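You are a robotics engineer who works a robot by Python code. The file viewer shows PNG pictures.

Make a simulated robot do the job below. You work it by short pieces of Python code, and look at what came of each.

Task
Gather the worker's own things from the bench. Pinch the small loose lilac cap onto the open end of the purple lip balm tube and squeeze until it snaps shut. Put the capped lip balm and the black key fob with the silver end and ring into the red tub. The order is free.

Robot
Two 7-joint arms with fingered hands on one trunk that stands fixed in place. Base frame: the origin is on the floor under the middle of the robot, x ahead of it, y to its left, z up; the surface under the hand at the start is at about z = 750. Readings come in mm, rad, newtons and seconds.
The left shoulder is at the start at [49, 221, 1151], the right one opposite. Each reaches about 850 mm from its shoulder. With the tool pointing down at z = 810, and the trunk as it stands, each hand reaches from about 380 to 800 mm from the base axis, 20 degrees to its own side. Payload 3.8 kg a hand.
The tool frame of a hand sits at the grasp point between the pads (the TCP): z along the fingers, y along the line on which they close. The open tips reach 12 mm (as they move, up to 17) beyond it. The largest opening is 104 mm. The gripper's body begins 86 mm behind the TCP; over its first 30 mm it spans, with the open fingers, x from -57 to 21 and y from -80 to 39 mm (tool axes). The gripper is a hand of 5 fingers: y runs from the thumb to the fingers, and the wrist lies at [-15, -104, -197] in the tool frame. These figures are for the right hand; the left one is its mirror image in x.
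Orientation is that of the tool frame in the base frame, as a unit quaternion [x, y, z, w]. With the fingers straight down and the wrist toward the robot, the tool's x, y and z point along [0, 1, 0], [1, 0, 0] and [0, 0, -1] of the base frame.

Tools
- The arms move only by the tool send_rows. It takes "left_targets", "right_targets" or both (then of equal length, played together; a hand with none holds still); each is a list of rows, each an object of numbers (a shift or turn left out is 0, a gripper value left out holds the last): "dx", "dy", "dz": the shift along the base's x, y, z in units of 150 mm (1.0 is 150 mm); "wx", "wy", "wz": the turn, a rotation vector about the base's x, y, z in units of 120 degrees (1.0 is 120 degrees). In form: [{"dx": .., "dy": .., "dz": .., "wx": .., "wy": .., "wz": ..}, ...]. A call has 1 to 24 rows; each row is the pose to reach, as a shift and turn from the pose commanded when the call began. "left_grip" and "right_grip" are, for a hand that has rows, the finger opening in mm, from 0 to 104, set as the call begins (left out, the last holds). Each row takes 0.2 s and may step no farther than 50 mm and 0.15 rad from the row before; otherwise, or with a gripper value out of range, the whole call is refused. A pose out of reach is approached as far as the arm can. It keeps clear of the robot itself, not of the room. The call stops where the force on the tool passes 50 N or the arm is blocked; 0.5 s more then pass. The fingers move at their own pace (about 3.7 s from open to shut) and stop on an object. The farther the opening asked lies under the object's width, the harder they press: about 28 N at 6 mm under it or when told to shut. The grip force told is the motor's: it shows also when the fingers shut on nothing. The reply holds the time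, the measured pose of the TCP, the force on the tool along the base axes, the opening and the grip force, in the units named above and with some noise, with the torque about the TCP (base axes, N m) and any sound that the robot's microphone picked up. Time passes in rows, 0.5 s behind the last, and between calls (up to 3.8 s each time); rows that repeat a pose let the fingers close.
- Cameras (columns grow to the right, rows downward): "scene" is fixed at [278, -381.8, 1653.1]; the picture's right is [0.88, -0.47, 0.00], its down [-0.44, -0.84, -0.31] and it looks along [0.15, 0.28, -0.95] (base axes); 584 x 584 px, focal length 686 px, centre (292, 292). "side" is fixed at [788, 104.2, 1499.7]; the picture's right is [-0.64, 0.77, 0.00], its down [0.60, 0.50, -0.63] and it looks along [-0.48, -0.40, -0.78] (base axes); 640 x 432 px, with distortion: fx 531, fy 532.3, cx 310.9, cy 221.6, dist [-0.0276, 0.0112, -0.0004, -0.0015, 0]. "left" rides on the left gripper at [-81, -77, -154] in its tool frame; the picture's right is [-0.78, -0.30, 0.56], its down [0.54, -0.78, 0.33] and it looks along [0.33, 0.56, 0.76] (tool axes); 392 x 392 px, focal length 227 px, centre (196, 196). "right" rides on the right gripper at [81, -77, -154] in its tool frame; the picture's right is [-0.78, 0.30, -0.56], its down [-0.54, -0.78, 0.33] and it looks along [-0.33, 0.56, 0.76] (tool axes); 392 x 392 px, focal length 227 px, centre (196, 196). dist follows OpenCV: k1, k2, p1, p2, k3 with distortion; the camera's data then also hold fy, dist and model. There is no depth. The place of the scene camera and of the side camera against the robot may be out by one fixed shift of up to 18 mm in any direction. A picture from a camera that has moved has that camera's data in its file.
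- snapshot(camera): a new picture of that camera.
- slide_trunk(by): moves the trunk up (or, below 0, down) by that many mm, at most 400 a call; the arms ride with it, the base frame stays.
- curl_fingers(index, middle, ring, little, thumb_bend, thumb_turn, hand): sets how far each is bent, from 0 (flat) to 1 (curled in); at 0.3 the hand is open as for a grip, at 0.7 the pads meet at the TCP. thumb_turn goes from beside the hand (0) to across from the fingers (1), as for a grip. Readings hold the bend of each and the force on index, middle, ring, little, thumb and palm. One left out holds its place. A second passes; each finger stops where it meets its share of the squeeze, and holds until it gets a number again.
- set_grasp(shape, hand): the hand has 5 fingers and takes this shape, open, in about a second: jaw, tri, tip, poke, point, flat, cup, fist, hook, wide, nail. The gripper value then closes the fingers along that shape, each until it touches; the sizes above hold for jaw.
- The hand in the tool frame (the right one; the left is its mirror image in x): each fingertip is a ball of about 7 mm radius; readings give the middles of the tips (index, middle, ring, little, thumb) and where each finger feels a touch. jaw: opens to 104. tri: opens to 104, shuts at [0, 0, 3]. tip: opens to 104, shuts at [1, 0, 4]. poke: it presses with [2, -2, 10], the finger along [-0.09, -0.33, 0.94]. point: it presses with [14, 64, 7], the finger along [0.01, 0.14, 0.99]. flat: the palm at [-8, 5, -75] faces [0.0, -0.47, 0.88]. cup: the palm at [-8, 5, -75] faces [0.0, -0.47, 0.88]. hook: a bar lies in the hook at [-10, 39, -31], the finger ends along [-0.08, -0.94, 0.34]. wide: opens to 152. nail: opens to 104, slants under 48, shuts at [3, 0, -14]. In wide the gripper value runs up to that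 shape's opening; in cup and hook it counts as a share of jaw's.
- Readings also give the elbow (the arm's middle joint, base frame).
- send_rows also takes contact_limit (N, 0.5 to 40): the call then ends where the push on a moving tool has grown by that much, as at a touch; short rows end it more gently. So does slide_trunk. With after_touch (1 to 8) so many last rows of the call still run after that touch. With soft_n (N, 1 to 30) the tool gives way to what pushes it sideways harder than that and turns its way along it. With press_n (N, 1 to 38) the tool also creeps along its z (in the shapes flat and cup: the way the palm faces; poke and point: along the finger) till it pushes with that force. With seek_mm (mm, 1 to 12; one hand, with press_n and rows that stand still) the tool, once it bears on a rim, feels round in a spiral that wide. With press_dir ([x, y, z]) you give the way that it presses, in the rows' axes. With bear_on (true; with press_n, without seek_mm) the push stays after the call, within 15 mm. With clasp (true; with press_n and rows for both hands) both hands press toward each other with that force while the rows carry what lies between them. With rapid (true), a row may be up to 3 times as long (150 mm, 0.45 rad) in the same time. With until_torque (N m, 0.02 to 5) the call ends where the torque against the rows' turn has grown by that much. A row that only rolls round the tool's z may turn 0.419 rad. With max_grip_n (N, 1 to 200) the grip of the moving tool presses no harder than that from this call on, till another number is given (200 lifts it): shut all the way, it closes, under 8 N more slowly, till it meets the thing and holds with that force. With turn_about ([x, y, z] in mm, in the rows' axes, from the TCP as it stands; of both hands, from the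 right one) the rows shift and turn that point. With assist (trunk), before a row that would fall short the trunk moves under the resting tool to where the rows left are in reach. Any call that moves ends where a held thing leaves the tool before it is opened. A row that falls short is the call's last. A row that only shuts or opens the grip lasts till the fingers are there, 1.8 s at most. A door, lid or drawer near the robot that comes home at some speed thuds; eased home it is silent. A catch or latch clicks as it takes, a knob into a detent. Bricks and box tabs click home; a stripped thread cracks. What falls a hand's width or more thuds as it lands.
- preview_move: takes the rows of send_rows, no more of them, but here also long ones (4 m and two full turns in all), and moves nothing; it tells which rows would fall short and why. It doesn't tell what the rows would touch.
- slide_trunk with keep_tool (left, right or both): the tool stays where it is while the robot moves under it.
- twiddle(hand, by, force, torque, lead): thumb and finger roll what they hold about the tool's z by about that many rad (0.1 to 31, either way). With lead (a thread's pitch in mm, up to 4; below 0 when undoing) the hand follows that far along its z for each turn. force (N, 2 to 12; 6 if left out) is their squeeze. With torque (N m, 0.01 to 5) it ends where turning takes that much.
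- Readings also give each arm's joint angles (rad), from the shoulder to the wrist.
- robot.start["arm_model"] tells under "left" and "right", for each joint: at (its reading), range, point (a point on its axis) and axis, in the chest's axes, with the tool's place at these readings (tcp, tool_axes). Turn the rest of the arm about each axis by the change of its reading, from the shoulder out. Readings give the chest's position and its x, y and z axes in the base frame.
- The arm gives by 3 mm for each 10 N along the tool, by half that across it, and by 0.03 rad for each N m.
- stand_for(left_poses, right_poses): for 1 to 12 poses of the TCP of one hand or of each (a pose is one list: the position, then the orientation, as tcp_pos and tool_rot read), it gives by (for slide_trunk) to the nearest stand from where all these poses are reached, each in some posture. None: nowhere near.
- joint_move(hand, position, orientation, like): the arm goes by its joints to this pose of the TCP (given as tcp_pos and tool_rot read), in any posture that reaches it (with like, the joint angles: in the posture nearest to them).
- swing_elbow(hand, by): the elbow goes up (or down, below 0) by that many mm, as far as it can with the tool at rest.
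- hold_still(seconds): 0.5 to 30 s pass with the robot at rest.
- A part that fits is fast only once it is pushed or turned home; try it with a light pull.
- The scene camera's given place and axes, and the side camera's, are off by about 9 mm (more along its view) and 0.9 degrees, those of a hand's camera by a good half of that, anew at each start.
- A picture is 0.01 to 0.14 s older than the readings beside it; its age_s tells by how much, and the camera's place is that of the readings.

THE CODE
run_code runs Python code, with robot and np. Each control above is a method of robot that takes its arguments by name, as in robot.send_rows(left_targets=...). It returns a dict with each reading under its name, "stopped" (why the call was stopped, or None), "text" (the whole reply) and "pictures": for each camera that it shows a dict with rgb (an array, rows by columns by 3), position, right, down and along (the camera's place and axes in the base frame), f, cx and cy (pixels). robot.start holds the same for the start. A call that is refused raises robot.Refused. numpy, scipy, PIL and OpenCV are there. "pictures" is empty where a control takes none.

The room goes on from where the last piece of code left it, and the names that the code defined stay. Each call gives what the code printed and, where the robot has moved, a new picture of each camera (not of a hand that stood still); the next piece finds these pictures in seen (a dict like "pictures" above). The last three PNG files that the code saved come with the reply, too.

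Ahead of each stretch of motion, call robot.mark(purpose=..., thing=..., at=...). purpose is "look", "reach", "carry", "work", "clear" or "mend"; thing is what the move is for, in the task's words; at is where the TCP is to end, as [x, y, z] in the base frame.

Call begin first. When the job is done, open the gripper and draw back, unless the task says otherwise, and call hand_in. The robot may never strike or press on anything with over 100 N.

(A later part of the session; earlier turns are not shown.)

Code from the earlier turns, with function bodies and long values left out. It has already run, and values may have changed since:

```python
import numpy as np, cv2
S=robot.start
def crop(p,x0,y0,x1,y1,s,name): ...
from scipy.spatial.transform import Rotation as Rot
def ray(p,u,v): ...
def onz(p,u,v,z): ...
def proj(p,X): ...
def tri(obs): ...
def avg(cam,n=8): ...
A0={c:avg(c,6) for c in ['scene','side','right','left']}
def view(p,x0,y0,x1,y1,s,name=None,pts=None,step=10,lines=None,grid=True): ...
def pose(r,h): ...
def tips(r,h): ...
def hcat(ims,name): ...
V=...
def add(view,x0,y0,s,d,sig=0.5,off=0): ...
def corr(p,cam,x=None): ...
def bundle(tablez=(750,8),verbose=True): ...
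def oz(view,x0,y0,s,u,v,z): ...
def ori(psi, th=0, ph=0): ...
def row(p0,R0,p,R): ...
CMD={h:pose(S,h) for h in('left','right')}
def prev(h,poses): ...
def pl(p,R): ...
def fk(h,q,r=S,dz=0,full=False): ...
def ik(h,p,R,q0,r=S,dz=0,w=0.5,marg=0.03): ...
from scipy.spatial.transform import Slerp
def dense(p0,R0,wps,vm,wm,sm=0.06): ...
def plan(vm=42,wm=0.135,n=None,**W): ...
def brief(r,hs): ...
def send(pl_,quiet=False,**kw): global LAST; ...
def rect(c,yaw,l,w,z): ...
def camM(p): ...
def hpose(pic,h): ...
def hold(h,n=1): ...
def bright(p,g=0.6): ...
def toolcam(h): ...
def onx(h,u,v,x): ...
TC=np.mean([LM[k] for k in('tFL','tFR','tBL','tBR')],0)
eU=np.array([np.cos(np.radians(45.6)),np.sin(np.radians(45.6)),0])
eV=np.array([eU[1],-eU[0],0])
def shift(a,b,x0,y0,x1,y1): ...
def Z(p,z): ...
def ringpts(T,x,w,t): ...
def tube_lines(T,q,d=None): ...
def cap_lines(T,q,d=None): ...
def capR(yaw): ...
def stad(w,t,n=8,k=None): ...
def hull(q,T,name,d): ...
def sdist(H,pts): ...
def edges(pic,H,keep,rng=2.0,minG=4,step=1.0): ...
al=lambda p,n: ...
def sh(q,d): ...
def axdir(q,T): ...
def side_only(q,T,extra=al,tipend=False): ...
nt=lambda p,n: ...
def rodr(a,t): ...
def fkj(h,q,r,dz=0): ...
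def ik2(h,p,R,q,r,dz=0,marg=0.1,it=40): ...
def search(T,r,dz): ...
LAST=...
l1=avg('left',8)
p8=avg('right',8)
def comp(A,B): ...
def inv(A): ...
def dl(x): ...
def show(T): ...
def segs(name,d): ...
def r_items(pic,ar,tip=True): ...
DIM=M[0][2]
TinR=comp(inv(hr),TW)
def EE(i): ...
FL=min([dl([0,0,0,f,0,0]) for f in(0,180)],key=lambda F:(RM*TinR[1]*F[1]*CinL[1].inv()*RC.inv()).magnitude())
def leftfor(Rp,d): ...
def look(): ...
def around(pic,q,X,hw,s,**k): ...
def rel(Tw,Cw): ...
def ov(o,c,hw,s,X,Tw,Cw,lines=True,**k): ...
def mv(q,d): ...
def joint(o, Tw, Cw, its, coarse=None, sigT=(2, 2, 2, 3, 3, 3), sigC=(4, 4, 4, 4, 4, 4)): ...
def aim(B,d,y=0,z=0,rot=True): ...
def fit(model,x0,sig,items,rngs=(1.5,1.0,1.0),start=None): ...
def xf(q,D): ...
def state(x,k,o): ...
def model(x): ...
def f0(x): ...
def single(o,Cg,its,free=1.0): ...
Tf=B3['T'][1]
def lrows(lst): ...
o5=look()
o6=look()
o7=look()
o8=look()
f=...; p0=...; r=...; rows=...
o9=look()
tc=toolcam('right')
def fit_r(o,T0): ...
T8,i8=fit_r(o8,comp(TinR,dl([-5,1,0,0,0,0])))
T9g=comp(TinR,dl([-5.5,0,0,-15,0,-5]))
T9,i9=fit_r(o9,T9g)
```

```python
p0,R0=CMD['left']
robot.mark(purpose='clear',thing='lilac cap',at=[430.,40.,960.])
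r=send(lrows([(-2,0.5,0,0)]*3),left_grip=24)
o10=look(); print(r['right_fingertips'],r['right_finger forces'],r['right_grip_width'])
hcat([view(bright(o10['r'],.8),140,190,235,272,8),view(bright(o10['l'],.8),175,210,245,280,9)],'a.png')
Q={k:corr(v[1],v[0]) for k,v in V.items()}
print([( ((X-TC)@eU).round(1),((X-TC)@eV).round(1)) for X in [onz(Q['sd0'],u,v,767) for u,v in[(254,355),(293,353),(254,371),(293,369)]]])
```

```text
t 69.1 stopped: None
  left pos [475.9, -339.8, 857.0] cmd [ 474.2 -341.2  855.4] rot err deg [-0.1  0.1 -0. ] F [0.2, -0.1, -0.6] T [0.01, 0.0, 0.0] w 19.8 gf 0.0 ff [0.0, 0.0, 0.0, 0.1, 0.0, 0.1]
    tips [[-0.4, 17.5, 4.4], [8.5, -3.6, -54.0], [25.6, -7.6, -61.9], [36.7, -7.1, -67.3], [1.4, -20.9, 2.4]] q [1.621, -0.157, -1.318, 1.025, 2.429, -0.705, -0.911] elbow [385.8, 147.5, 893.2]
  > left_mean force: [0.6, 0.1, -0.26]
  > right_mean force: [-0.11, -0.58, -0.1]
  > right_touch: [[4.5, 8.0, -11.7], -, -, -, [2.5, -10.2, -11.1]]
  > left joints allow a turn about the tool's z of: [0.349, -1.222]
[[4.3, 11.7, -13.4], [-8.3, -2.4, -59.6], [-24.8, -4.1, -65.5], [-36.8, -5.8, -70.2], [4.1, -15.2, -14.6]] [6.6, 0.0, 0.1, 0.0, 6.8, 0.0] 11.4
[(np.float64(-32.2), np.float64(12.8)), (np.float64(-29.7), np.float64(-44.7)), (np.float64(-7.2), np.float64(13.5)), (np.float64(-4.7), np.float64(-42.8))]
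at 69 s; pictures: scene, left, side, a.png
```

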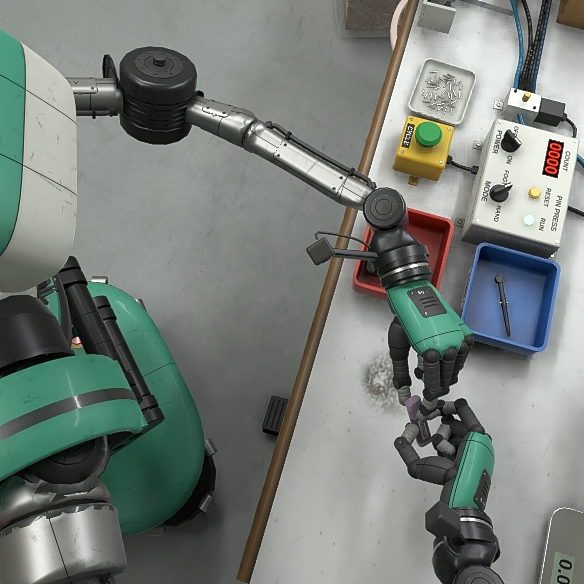

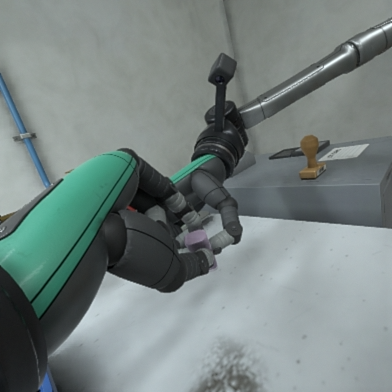

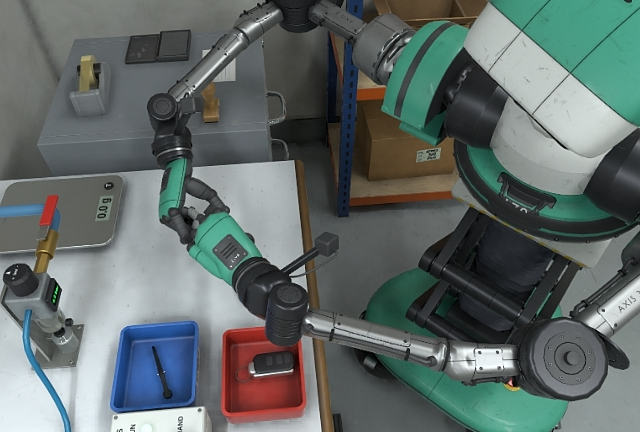

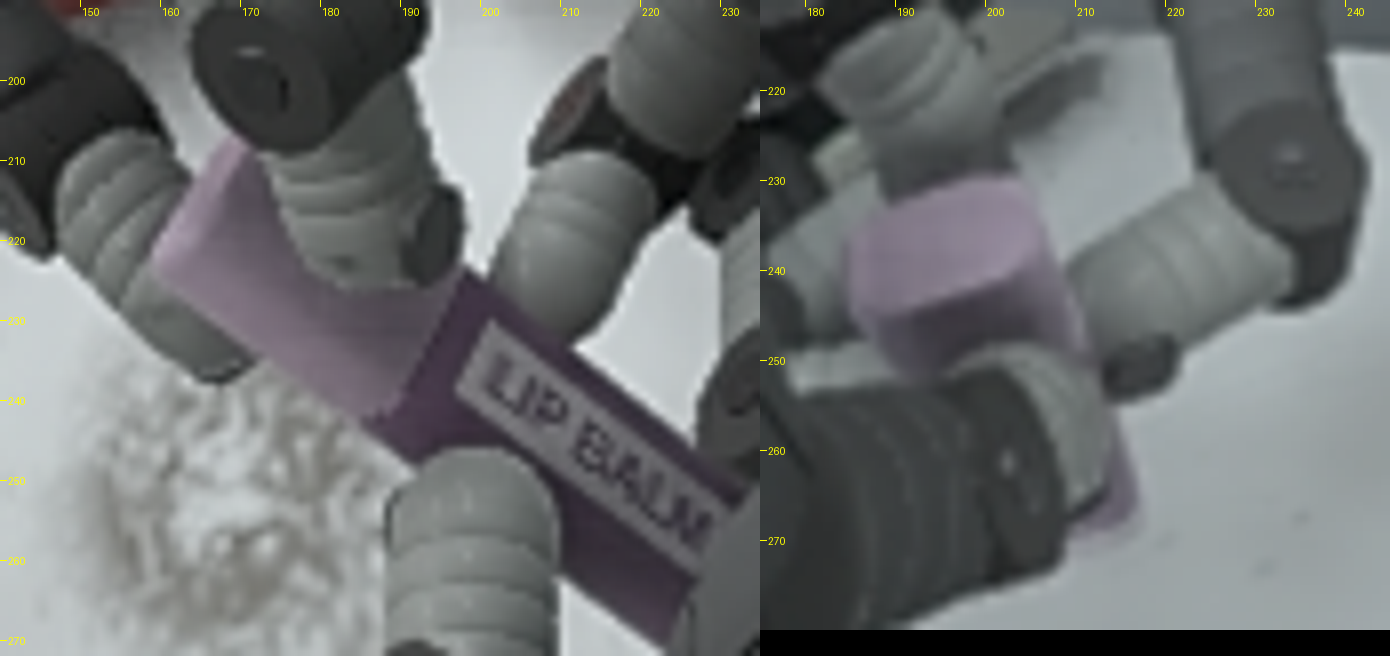

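```python
hr8=hpose(p8,'right'); ql1=sh(Q['l1'],(-1.4,0.9))
L=[]
for y in range(-60,61,10): L.append(proj(ql1,hr8[0]+hr8[1].apply([[3,y,-70],[3,y,0]])))
for z in range(-70,1,10): L.append(proj(ql1,hr8[0]+hr8[1].apply([[3,-60,z],[3,60,z]])))
view(bright(l1,.7),220,55,375,170,8,'a.png',lines=L)
def lx(u,v,x):
    o,d=ray(ql1,u,v);o=hr8[1].inv().apply(o-hr8[0]);d=hr8[1].inv().apply(d);return (o+d*(x-o[0])/d[0]).round(1)
for n,a in dict(iDIP=(251.8,136.5,12),iPIP=(242,115,15),mPIP=(260.4,124.8,-1),mDIP=(290.3,119.7,-1),IP=(325.5,143.5,13)).items(): print(n,lx(*a))
T10,_=fit_r(o10,T9)
```

```text
iDIP [ 12.   30.3 -14.4]
iPIP [ 15.   44.2 -32.6]
mPIP [ -1.   26.3 -28.7]
mDIP [ -1.   -0.8 -37.8]
IP [ 13.  -35.3 -19. ]
(array([ 14.95,  -0.56, -10.22]), array([-3.5,  1.5,  5.4])) [0.3 0.2 0.5 0.9 1.9 0.8] 0.18978087113128095
at 69 s; pictures: a.png
```

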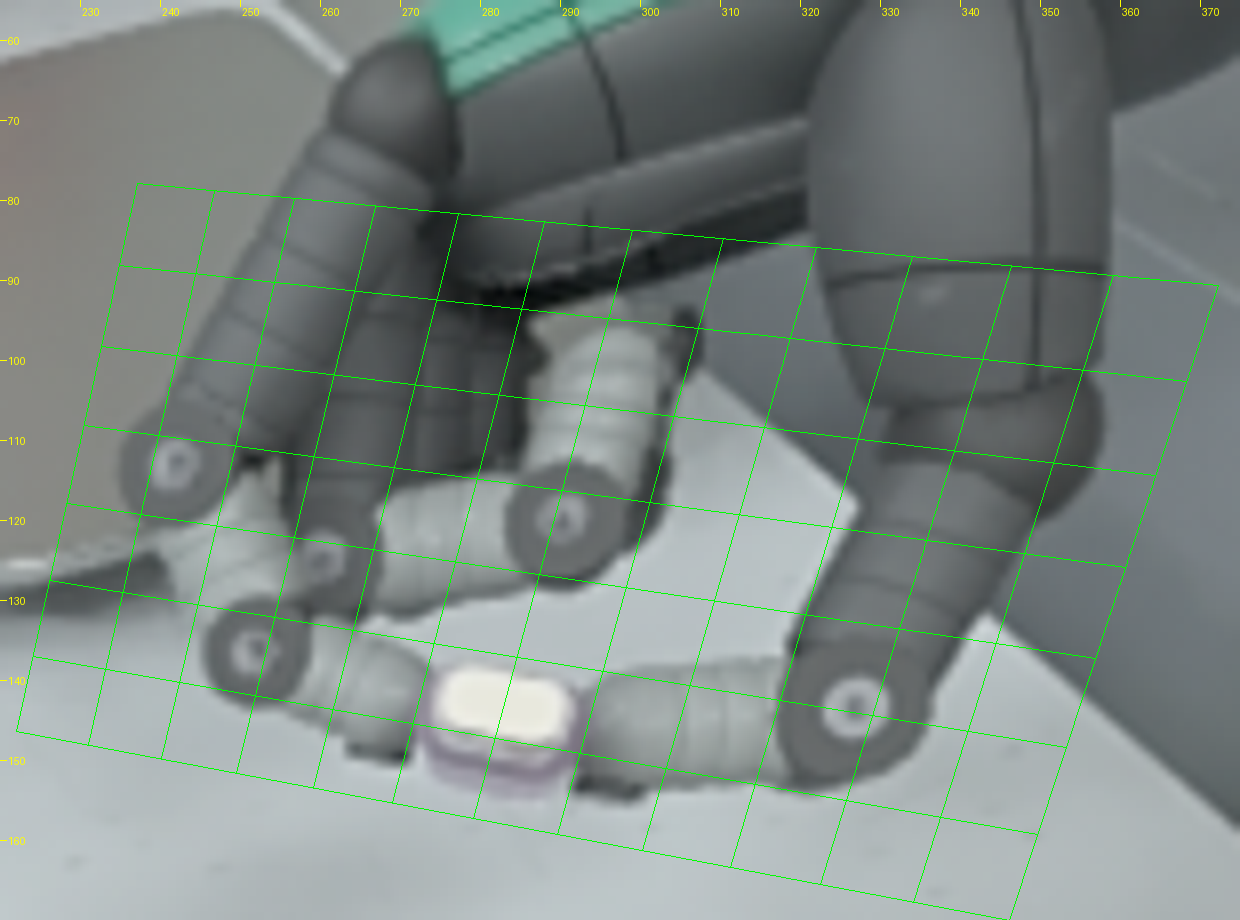

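```python
RD=ori(50,0,14); cen=T10[0]+T10[1].apply([-12.7,0,0])
PD=Z(TC+14*eU,781)-RD.apply(cen); print(PD)
p0,R0=CMD['left']; RL=ori(-40,-25)
a=plan(vm=14,n=4,left=[(p0+Tf.apply([36,0,0]),R0)])['left']
a=[(p0+Tf.apply([d,-1,-0.5]),R0) for d in(6,20,44)]
sv=CMD['left'];CMD['left']=a[-1];a+=plan(vm=40,n=11,left=[([455,-200,950],Slerp([0,1],Rot.concatenate([R0,RL]))(0.3)),([450,30,970],RL)])['left'];CMD['left']=sv
b=[CMD['right']]*3+plan(vm=22,n=17,right=[([520,-270,832],ori(30,28,4)),(Z(PD-22*eU,826),ori(48,3,13)),(Z(PD,800),RD),(PD+[0,0,12],RD)])['right']
a+=[a[-1]]*(len(b)-len(a)); pl_=dict(left=a,right=b)
print([int(np.linalg.norm(x[0]-y[0])) for x,y in zip(a,b)])
t=robot.preview_move(**{h+'_targets':[row(*CMD[h],p,R) for p,R in ps] for h,ps in pl_.items()})['text']; print(t)
if t.startswith('every'):
    robot.mark(purpose='carry',thing='capped lip balm',at=[float(v) for v in PD])
    r=send(pl_)
    p11=avg('right',4); hp=hpose(p11,'right'); q=corr(p11,'right')
    rim=[TC+u*eU+v*eV for u,v in[(57.8,51.7),(57.8,-51.7),(-60.3,-51.7),(-60.3,51.7),(57.8,51.7)]]
    view(bright(p11,0.8),100,130,320,350,4,'a.png',lines=[proj(q,np.array(rim))]+cap_lines(comp(hp,T10),q))
```

```text
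[ 602.01157443 -142.57599107  771.86684496]
[40, 53, 77, 88, 112, 138, 161, 181, 200, 222, 244, 267, 284, 288, 281, 276, 278, 284, 291, 295]
every row is in reach
left fingertips at the last pose, as now bent (base frame): [[463.0, 18.0, 967.0], [467.0, 57.0, 1017.0], [477.0, 73.0, 1016.0], [485.0, 83.0, 1017.0], [434.0, 44.0, 968.0]]
right fingertips at the last pose, as now bent (base frame): [[605.0, -135.0, 799.0], [598.0, -163.0, 840.0], [608.0, -176.0, 845.0], [616.0, -185.0, 850.0], [587.0, -156.0, 793.0]]
t 73.7 stopped: None
  left pos [450.7, 30.5, 969.4] cmd [450.  30. 970.] rot err deg [-0.4  0.3 -0.2] F [0.7, 0.6, 1.1] T [0.0, 0.0, -0.02] w 21.9 gf 0.1 ff [0.0, 0.0, 0.0, 0.1, 0.0, 0.1]
    tips [[-0.3, 20.0, 3.8], [7.7, -4.0, -47.3], [25.7, -6.9, -55.2], [35.8, -8.2, -61.3], [0.4, -20.5, 3.4]] q [2.616, 0.979, -1.791, 2.08, 2.175, -0.939, 0.508] elbow [260.2, 449.1, 1085.5]
  right pos [603.2, -144.5, 782.7] cmd [ 602.  -142.6  783.9] rot err deg [-0.1 -0.6 -0.2] F [-0.2, -0.1, -1.0] T [0.01, -0.01, 0.01] w 11.5 gf 5.7 ff [6.7, 0.1, 0.1, 0.1, 7.0, 0.1]
    tips [[4.1, 12.8, -12.6], [-8.3, -2.4, -59.6], [-24.8, -4.1, -65.5], [-36.8, -5.8, -70.2], [3.7, -16.2, -13.9]] q [1.344, 1.061, -0.944, 1.908, 1.468, -0.857, -0.178] elbow [254.9, -465.2, 896.5]
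  > right_touch: [[3.6, 8.1, -10.8], -, -, -, [2.1, -9.5, -10.9]]
  > left joints allow a turn about the tool's z of: [2.443, -2.793]
  > right joints allow a turn about the tool's z of: [2.967, -2.793]
at 74 s; pictures: scene, right, left, side, a.png
```

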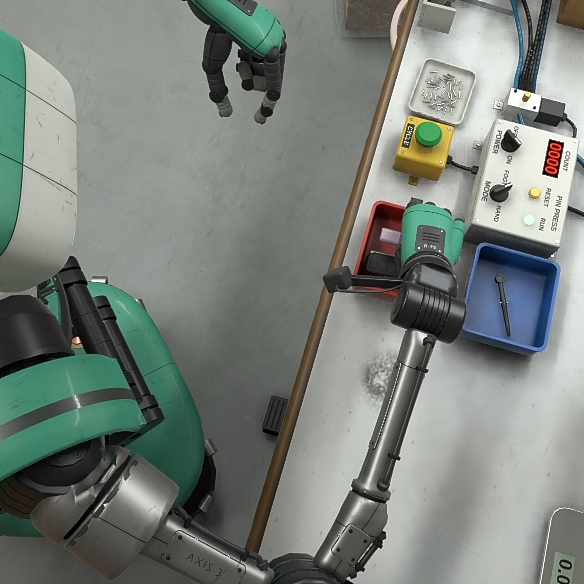

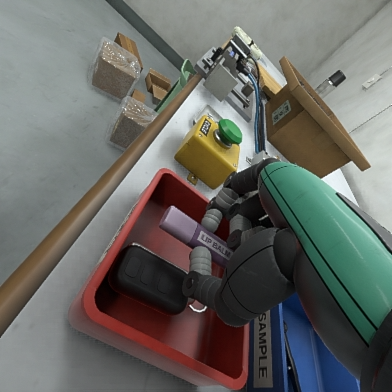

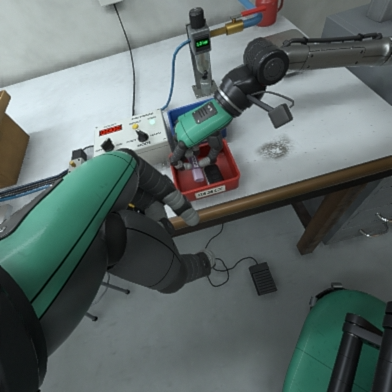

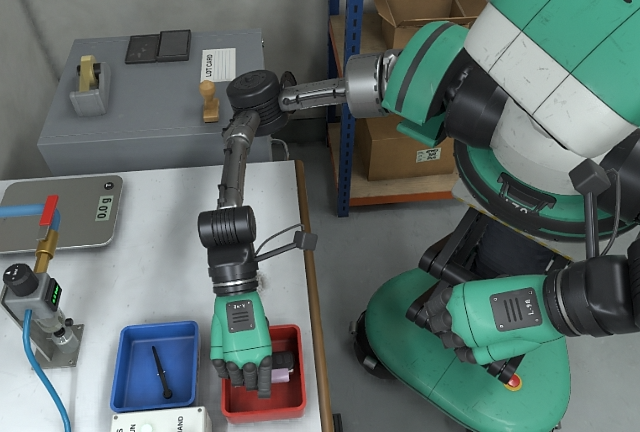

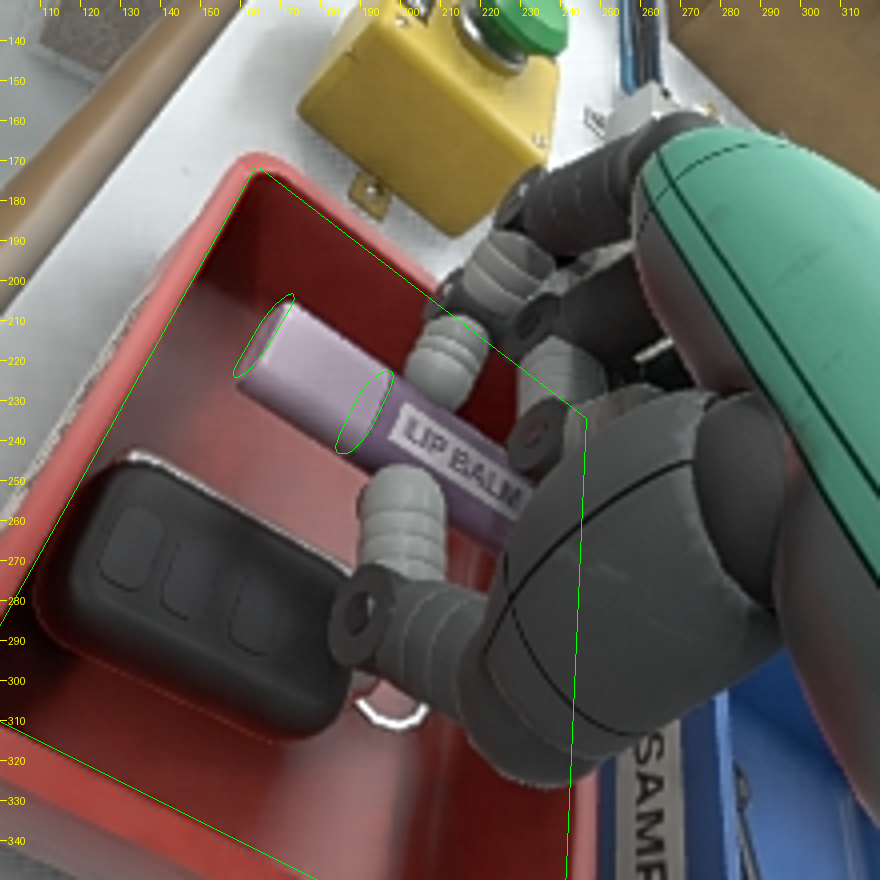

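```python
r=send(plan(vm=5,n=3,right=[(PD+[0,0.5,1.0],RD)]),contact_limit=2.5)
robot.mark(purpose='clear',thing='capped lip balm',at=[560.,-190.,900.])
r=send(hold('right',1),right_grip=26)
p12=avg('right',4); view(bright(p12,0.8),100,150,300,350,4,'a.png')
```

```text
t 74.8 stopped: None
  right pos [602.7, -143.1, 771.2] cmd [ 602.  -142.1  772.9] rot err deg [-0.1 -0.6 -0.2] F [-0.1, 0.1, 0.2] T [0.04, 0.01, 0.01] w 11.5 gf 5.8 ff [6.7, 0.1, 0.0, 0.0, 7.1, 0.0]
    tips [[4.1, 12.8, -12.6], [-8.3, -2.4, -59.6], [-24.8, -4.1, -65.5], [-36.8, -5.8, -70.2], [3.7, -16.2, -13.9]] q [1.323, 1.059, -0.953, 1.906, 1.456, -0.836, -0.185] elbow [251.9, -464.3, 895.1]
  > right_touch: [[4.3, 8.1, -10.5], -, -, -, [1.5, -10.8, -11.3]]
  > right joints allow a turn about the tool's z of: [2.967, -2.793]
t 76.3 stopped: None
  right pos [603.1, -143.2, 771.6] cmd [ 602.  -142.1  772.9] rot err deg [-0.1 -0.6 -0.2] F [-1.0, 0.5, 0.0] T [0.03, -0.03, 0.0] w 27.0 gf 0.0 ff [0.0, 0.1, 0.0, 0.0, 0.0, 0.1]
    tips [[1.7, 21.8, -13.8], [-9.2, -4.2, -48.0], [-24.6, -7.6, -56.9], [-36.8, -7.3, -62.2], [1.6, -20.5, -14.7]] q [1.325, 1.059, -0.951, 1.904, 1.456, -0.836, -0.185] elbow [256.7, -463.7, 894.6]
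  > left_mean force: [0.13, 0.11, 0.17]
  > right_mean force: [0.01, 0.12, -0.06]
  > right joints allow a turn about the tool's z of: [2.967, -2.793]
at 76 s; pictures: scene, right, side, a.png
```

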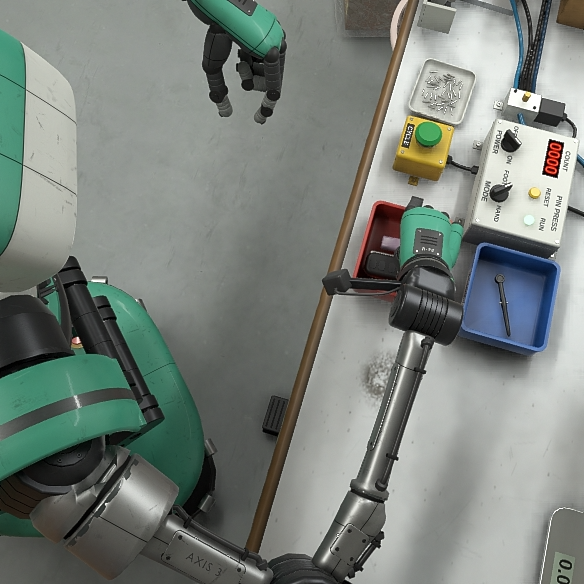

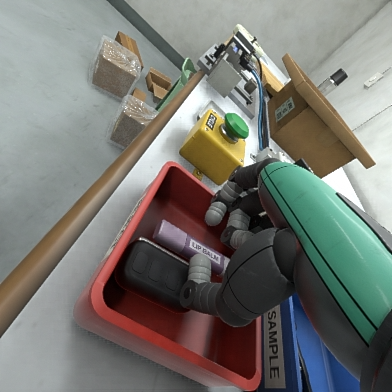

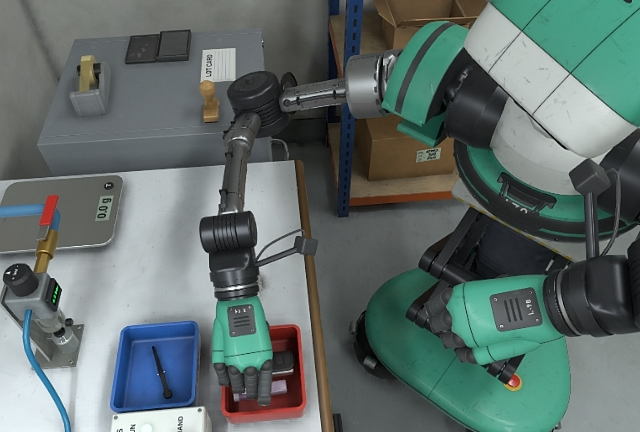

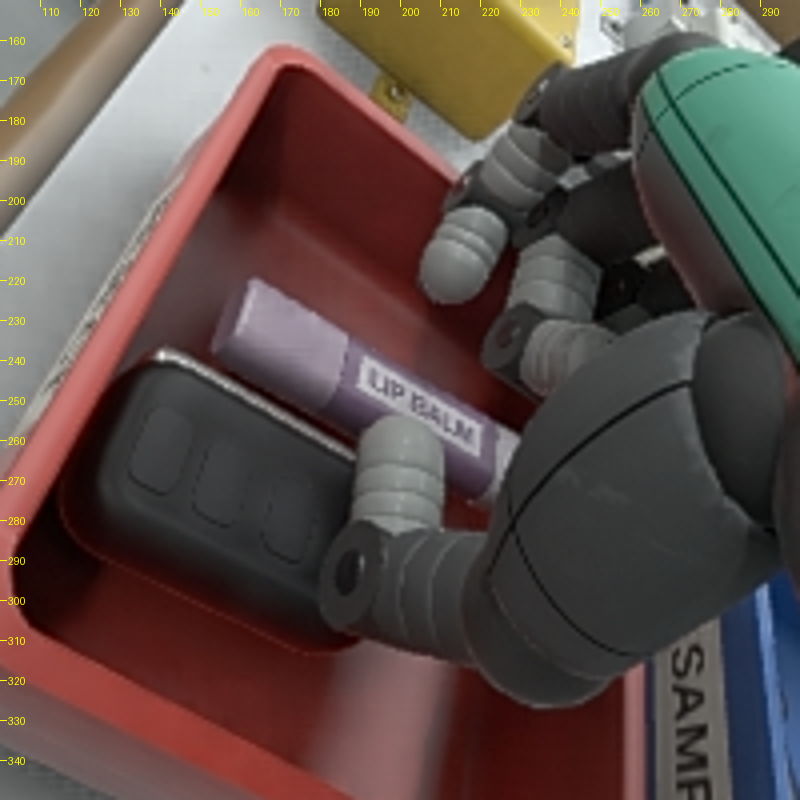

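```python
robot.mark(purpose='clear',thing='capped lip balm',at=[530.,-260.,940.])
r=send(plan(vm=30,n=2,right=[(PD+[0,0,40],RD)]),quiet=True)
pl_=plan(vm=30,right=[([585,-165,890],ori(42,0,8)),([530,-260,940],ori(20,0,0))]); pl_['left']=[CMD['left']]*len(pl_['right'])
r=send(pl_,right_grip=85,left_grip=85,max_grip_n=200)
fs,fd,fr=avg('scene',4),avg('side',4),avg('right',4)
hcat([view(A0['scene'],340,40,584,370,3,grid=False),view(fs,340,40,584,370,3,grid=False)],'a.png')
hcat([view(fd,210,315,315,430,6,grid=False),around(fr,corr(fr,'right'),Z(TC,760),58,6,grid=False)],'b.png')
hcat([view(A0['side'],0,10,320,432,2,grid=False),view(fd,0,10,320,432,2,grid=False)],'c.png')
```

```text
t 79.4 stopped: None
  right pos [530.9, -263.6, 938.8] cmd [ 530. -260.  940.] rot err deg [-0.2 -0.5 -0.2] F [-0.6, -0.4, -0.2] T [0.01, -0.03, -0.04] w 85.3 gf 0.0 ff [0.1, 0.0, 0.0, 0.1, 0.1, 0.0]
    tips [[-0.1, 50.9, 3.8], [-9.2, -4.2, -48.0], [-24.8, -7.8, -55.9], [-35.3, -8.0, -60.6], [0.1, -49.4, 3.2]] q [1.724, 1.288, -0.826, 2.056, 1.508, -1.477, 0.393] elbow [216.8, -496.0, 974.3]
  left pos [450.6, 30.4, 969.4] cmd [450.  30. 970.] rot err deg [-0.4  0.3 -0.2] F [-0.2, -0.9, -0.4] T [-0.01, 0.01, 0.0] w 83.9 gf 0.0 ff [0.0, 0.1, 0.1, 0.1, 0.0, 0.1]
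    tips [[0.2, 49.8, 3.4], [7.7, -4.0, -47.3], [25.7, -6.9, -55.2], [35.8, -8.2, -61.3], [-0.5, -50.2, 2.6]] q [2.616, 0.981, -1.791, 2.08, 2.175, -0.939, 0.508] elbow [260.2, 449.1, 1085.5]
  > left joints allow a turn about the tool's z of: [2.443, -2.793]
  > right joints allow a turn about the tool's z of: [2.793, -2.443]
at 79 s; pictures: scene, right, left, side, a.png, b.png, c.png
```

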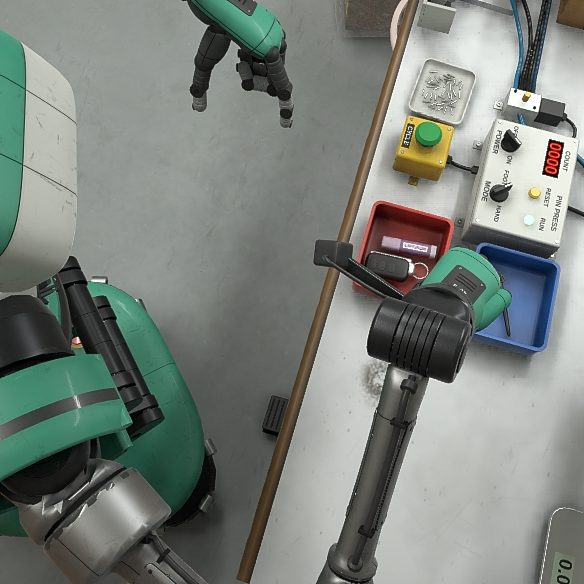

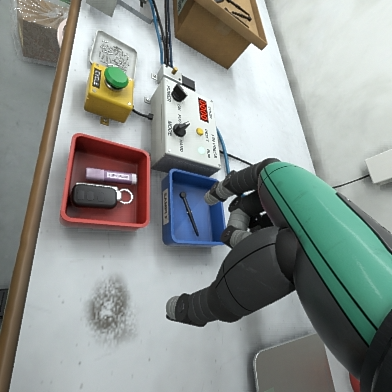

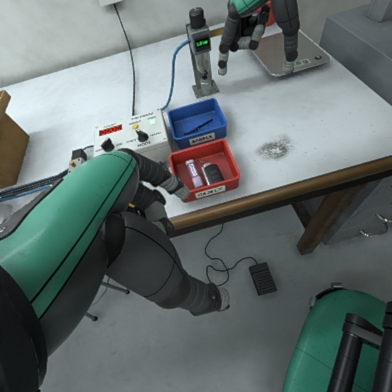

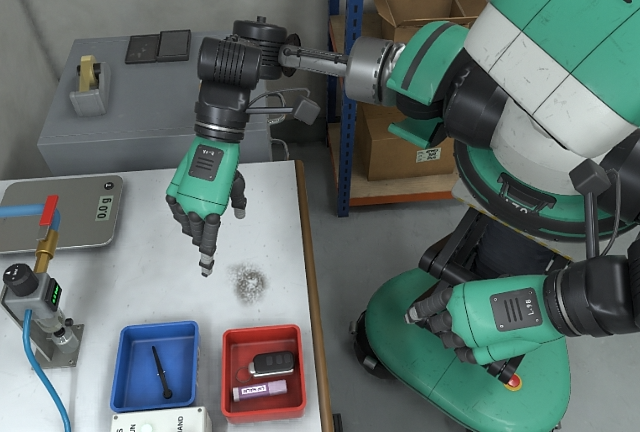

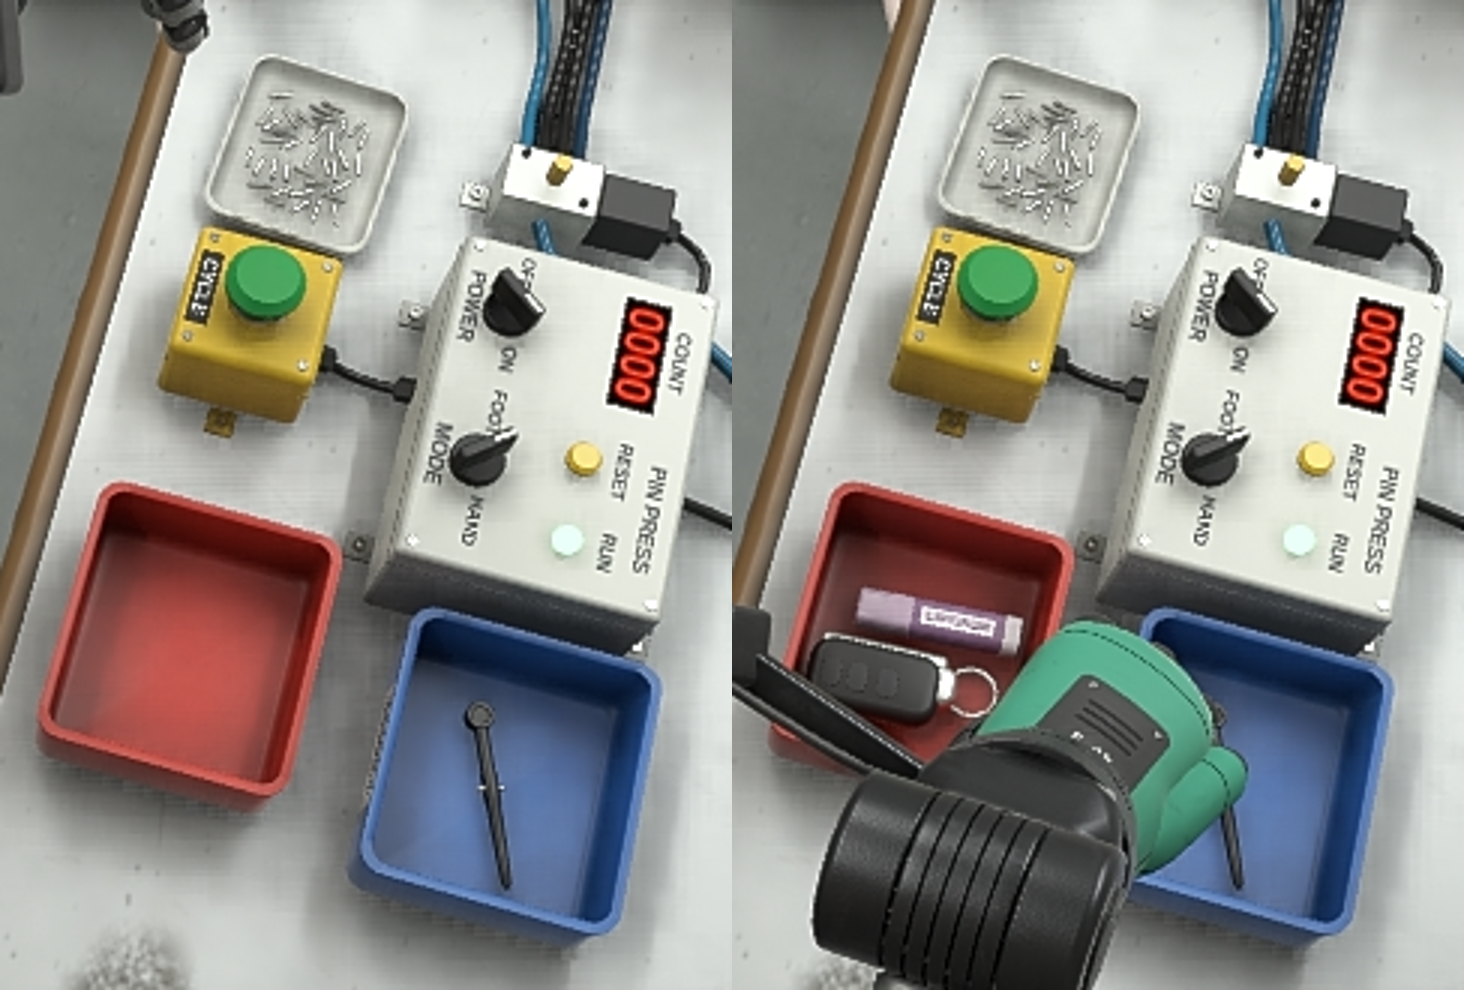

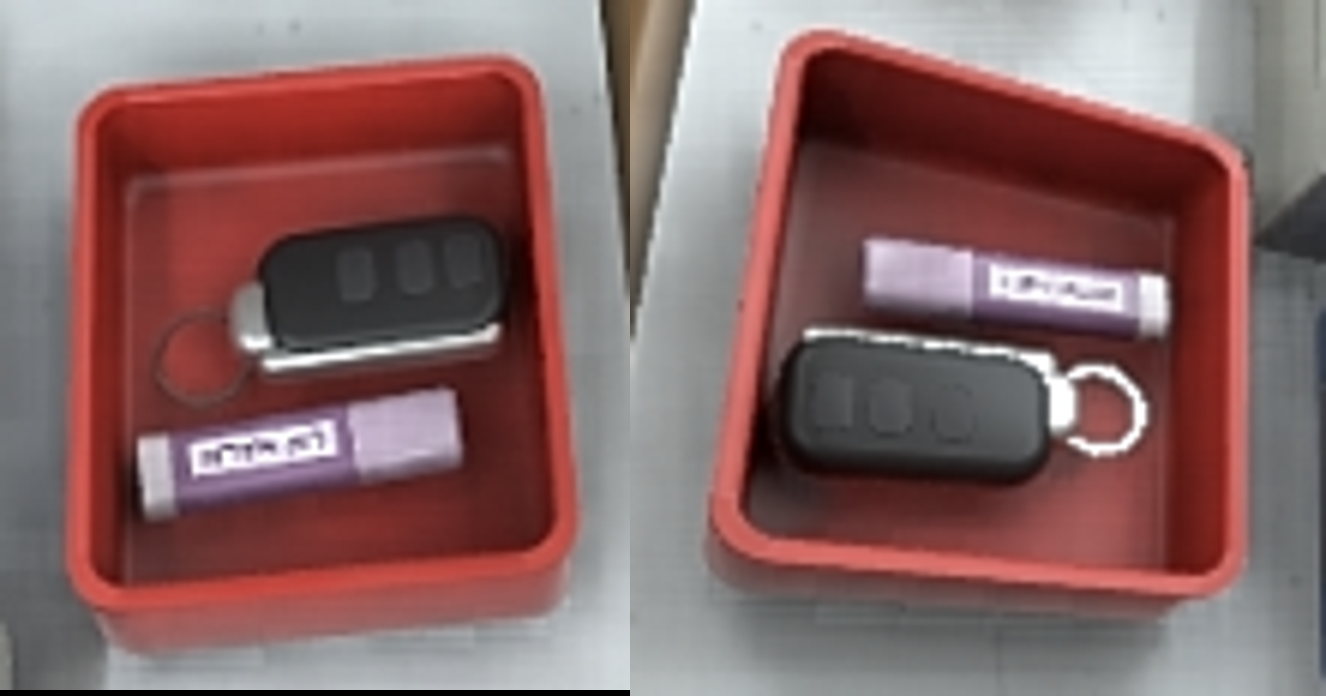

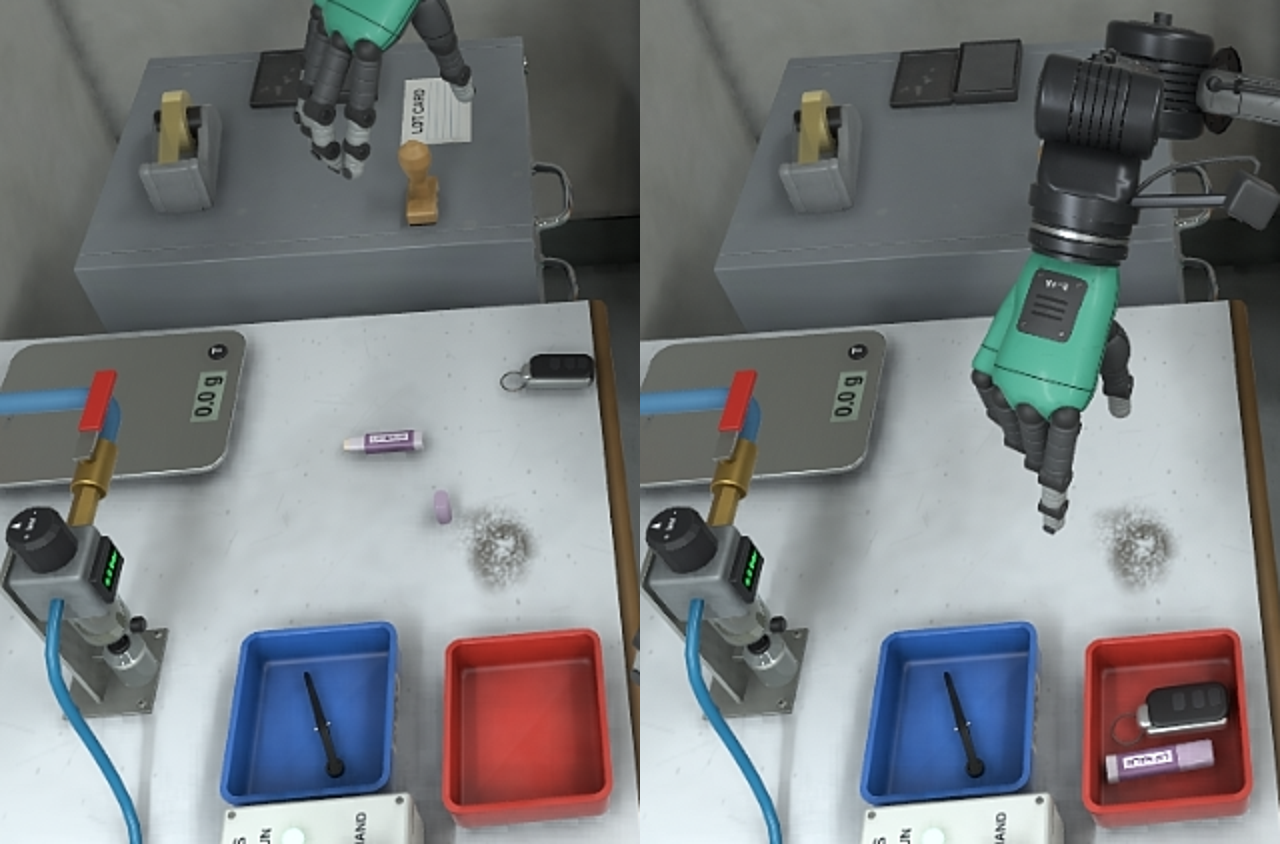

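Request:
hand_in()

```text
Handed in.
```

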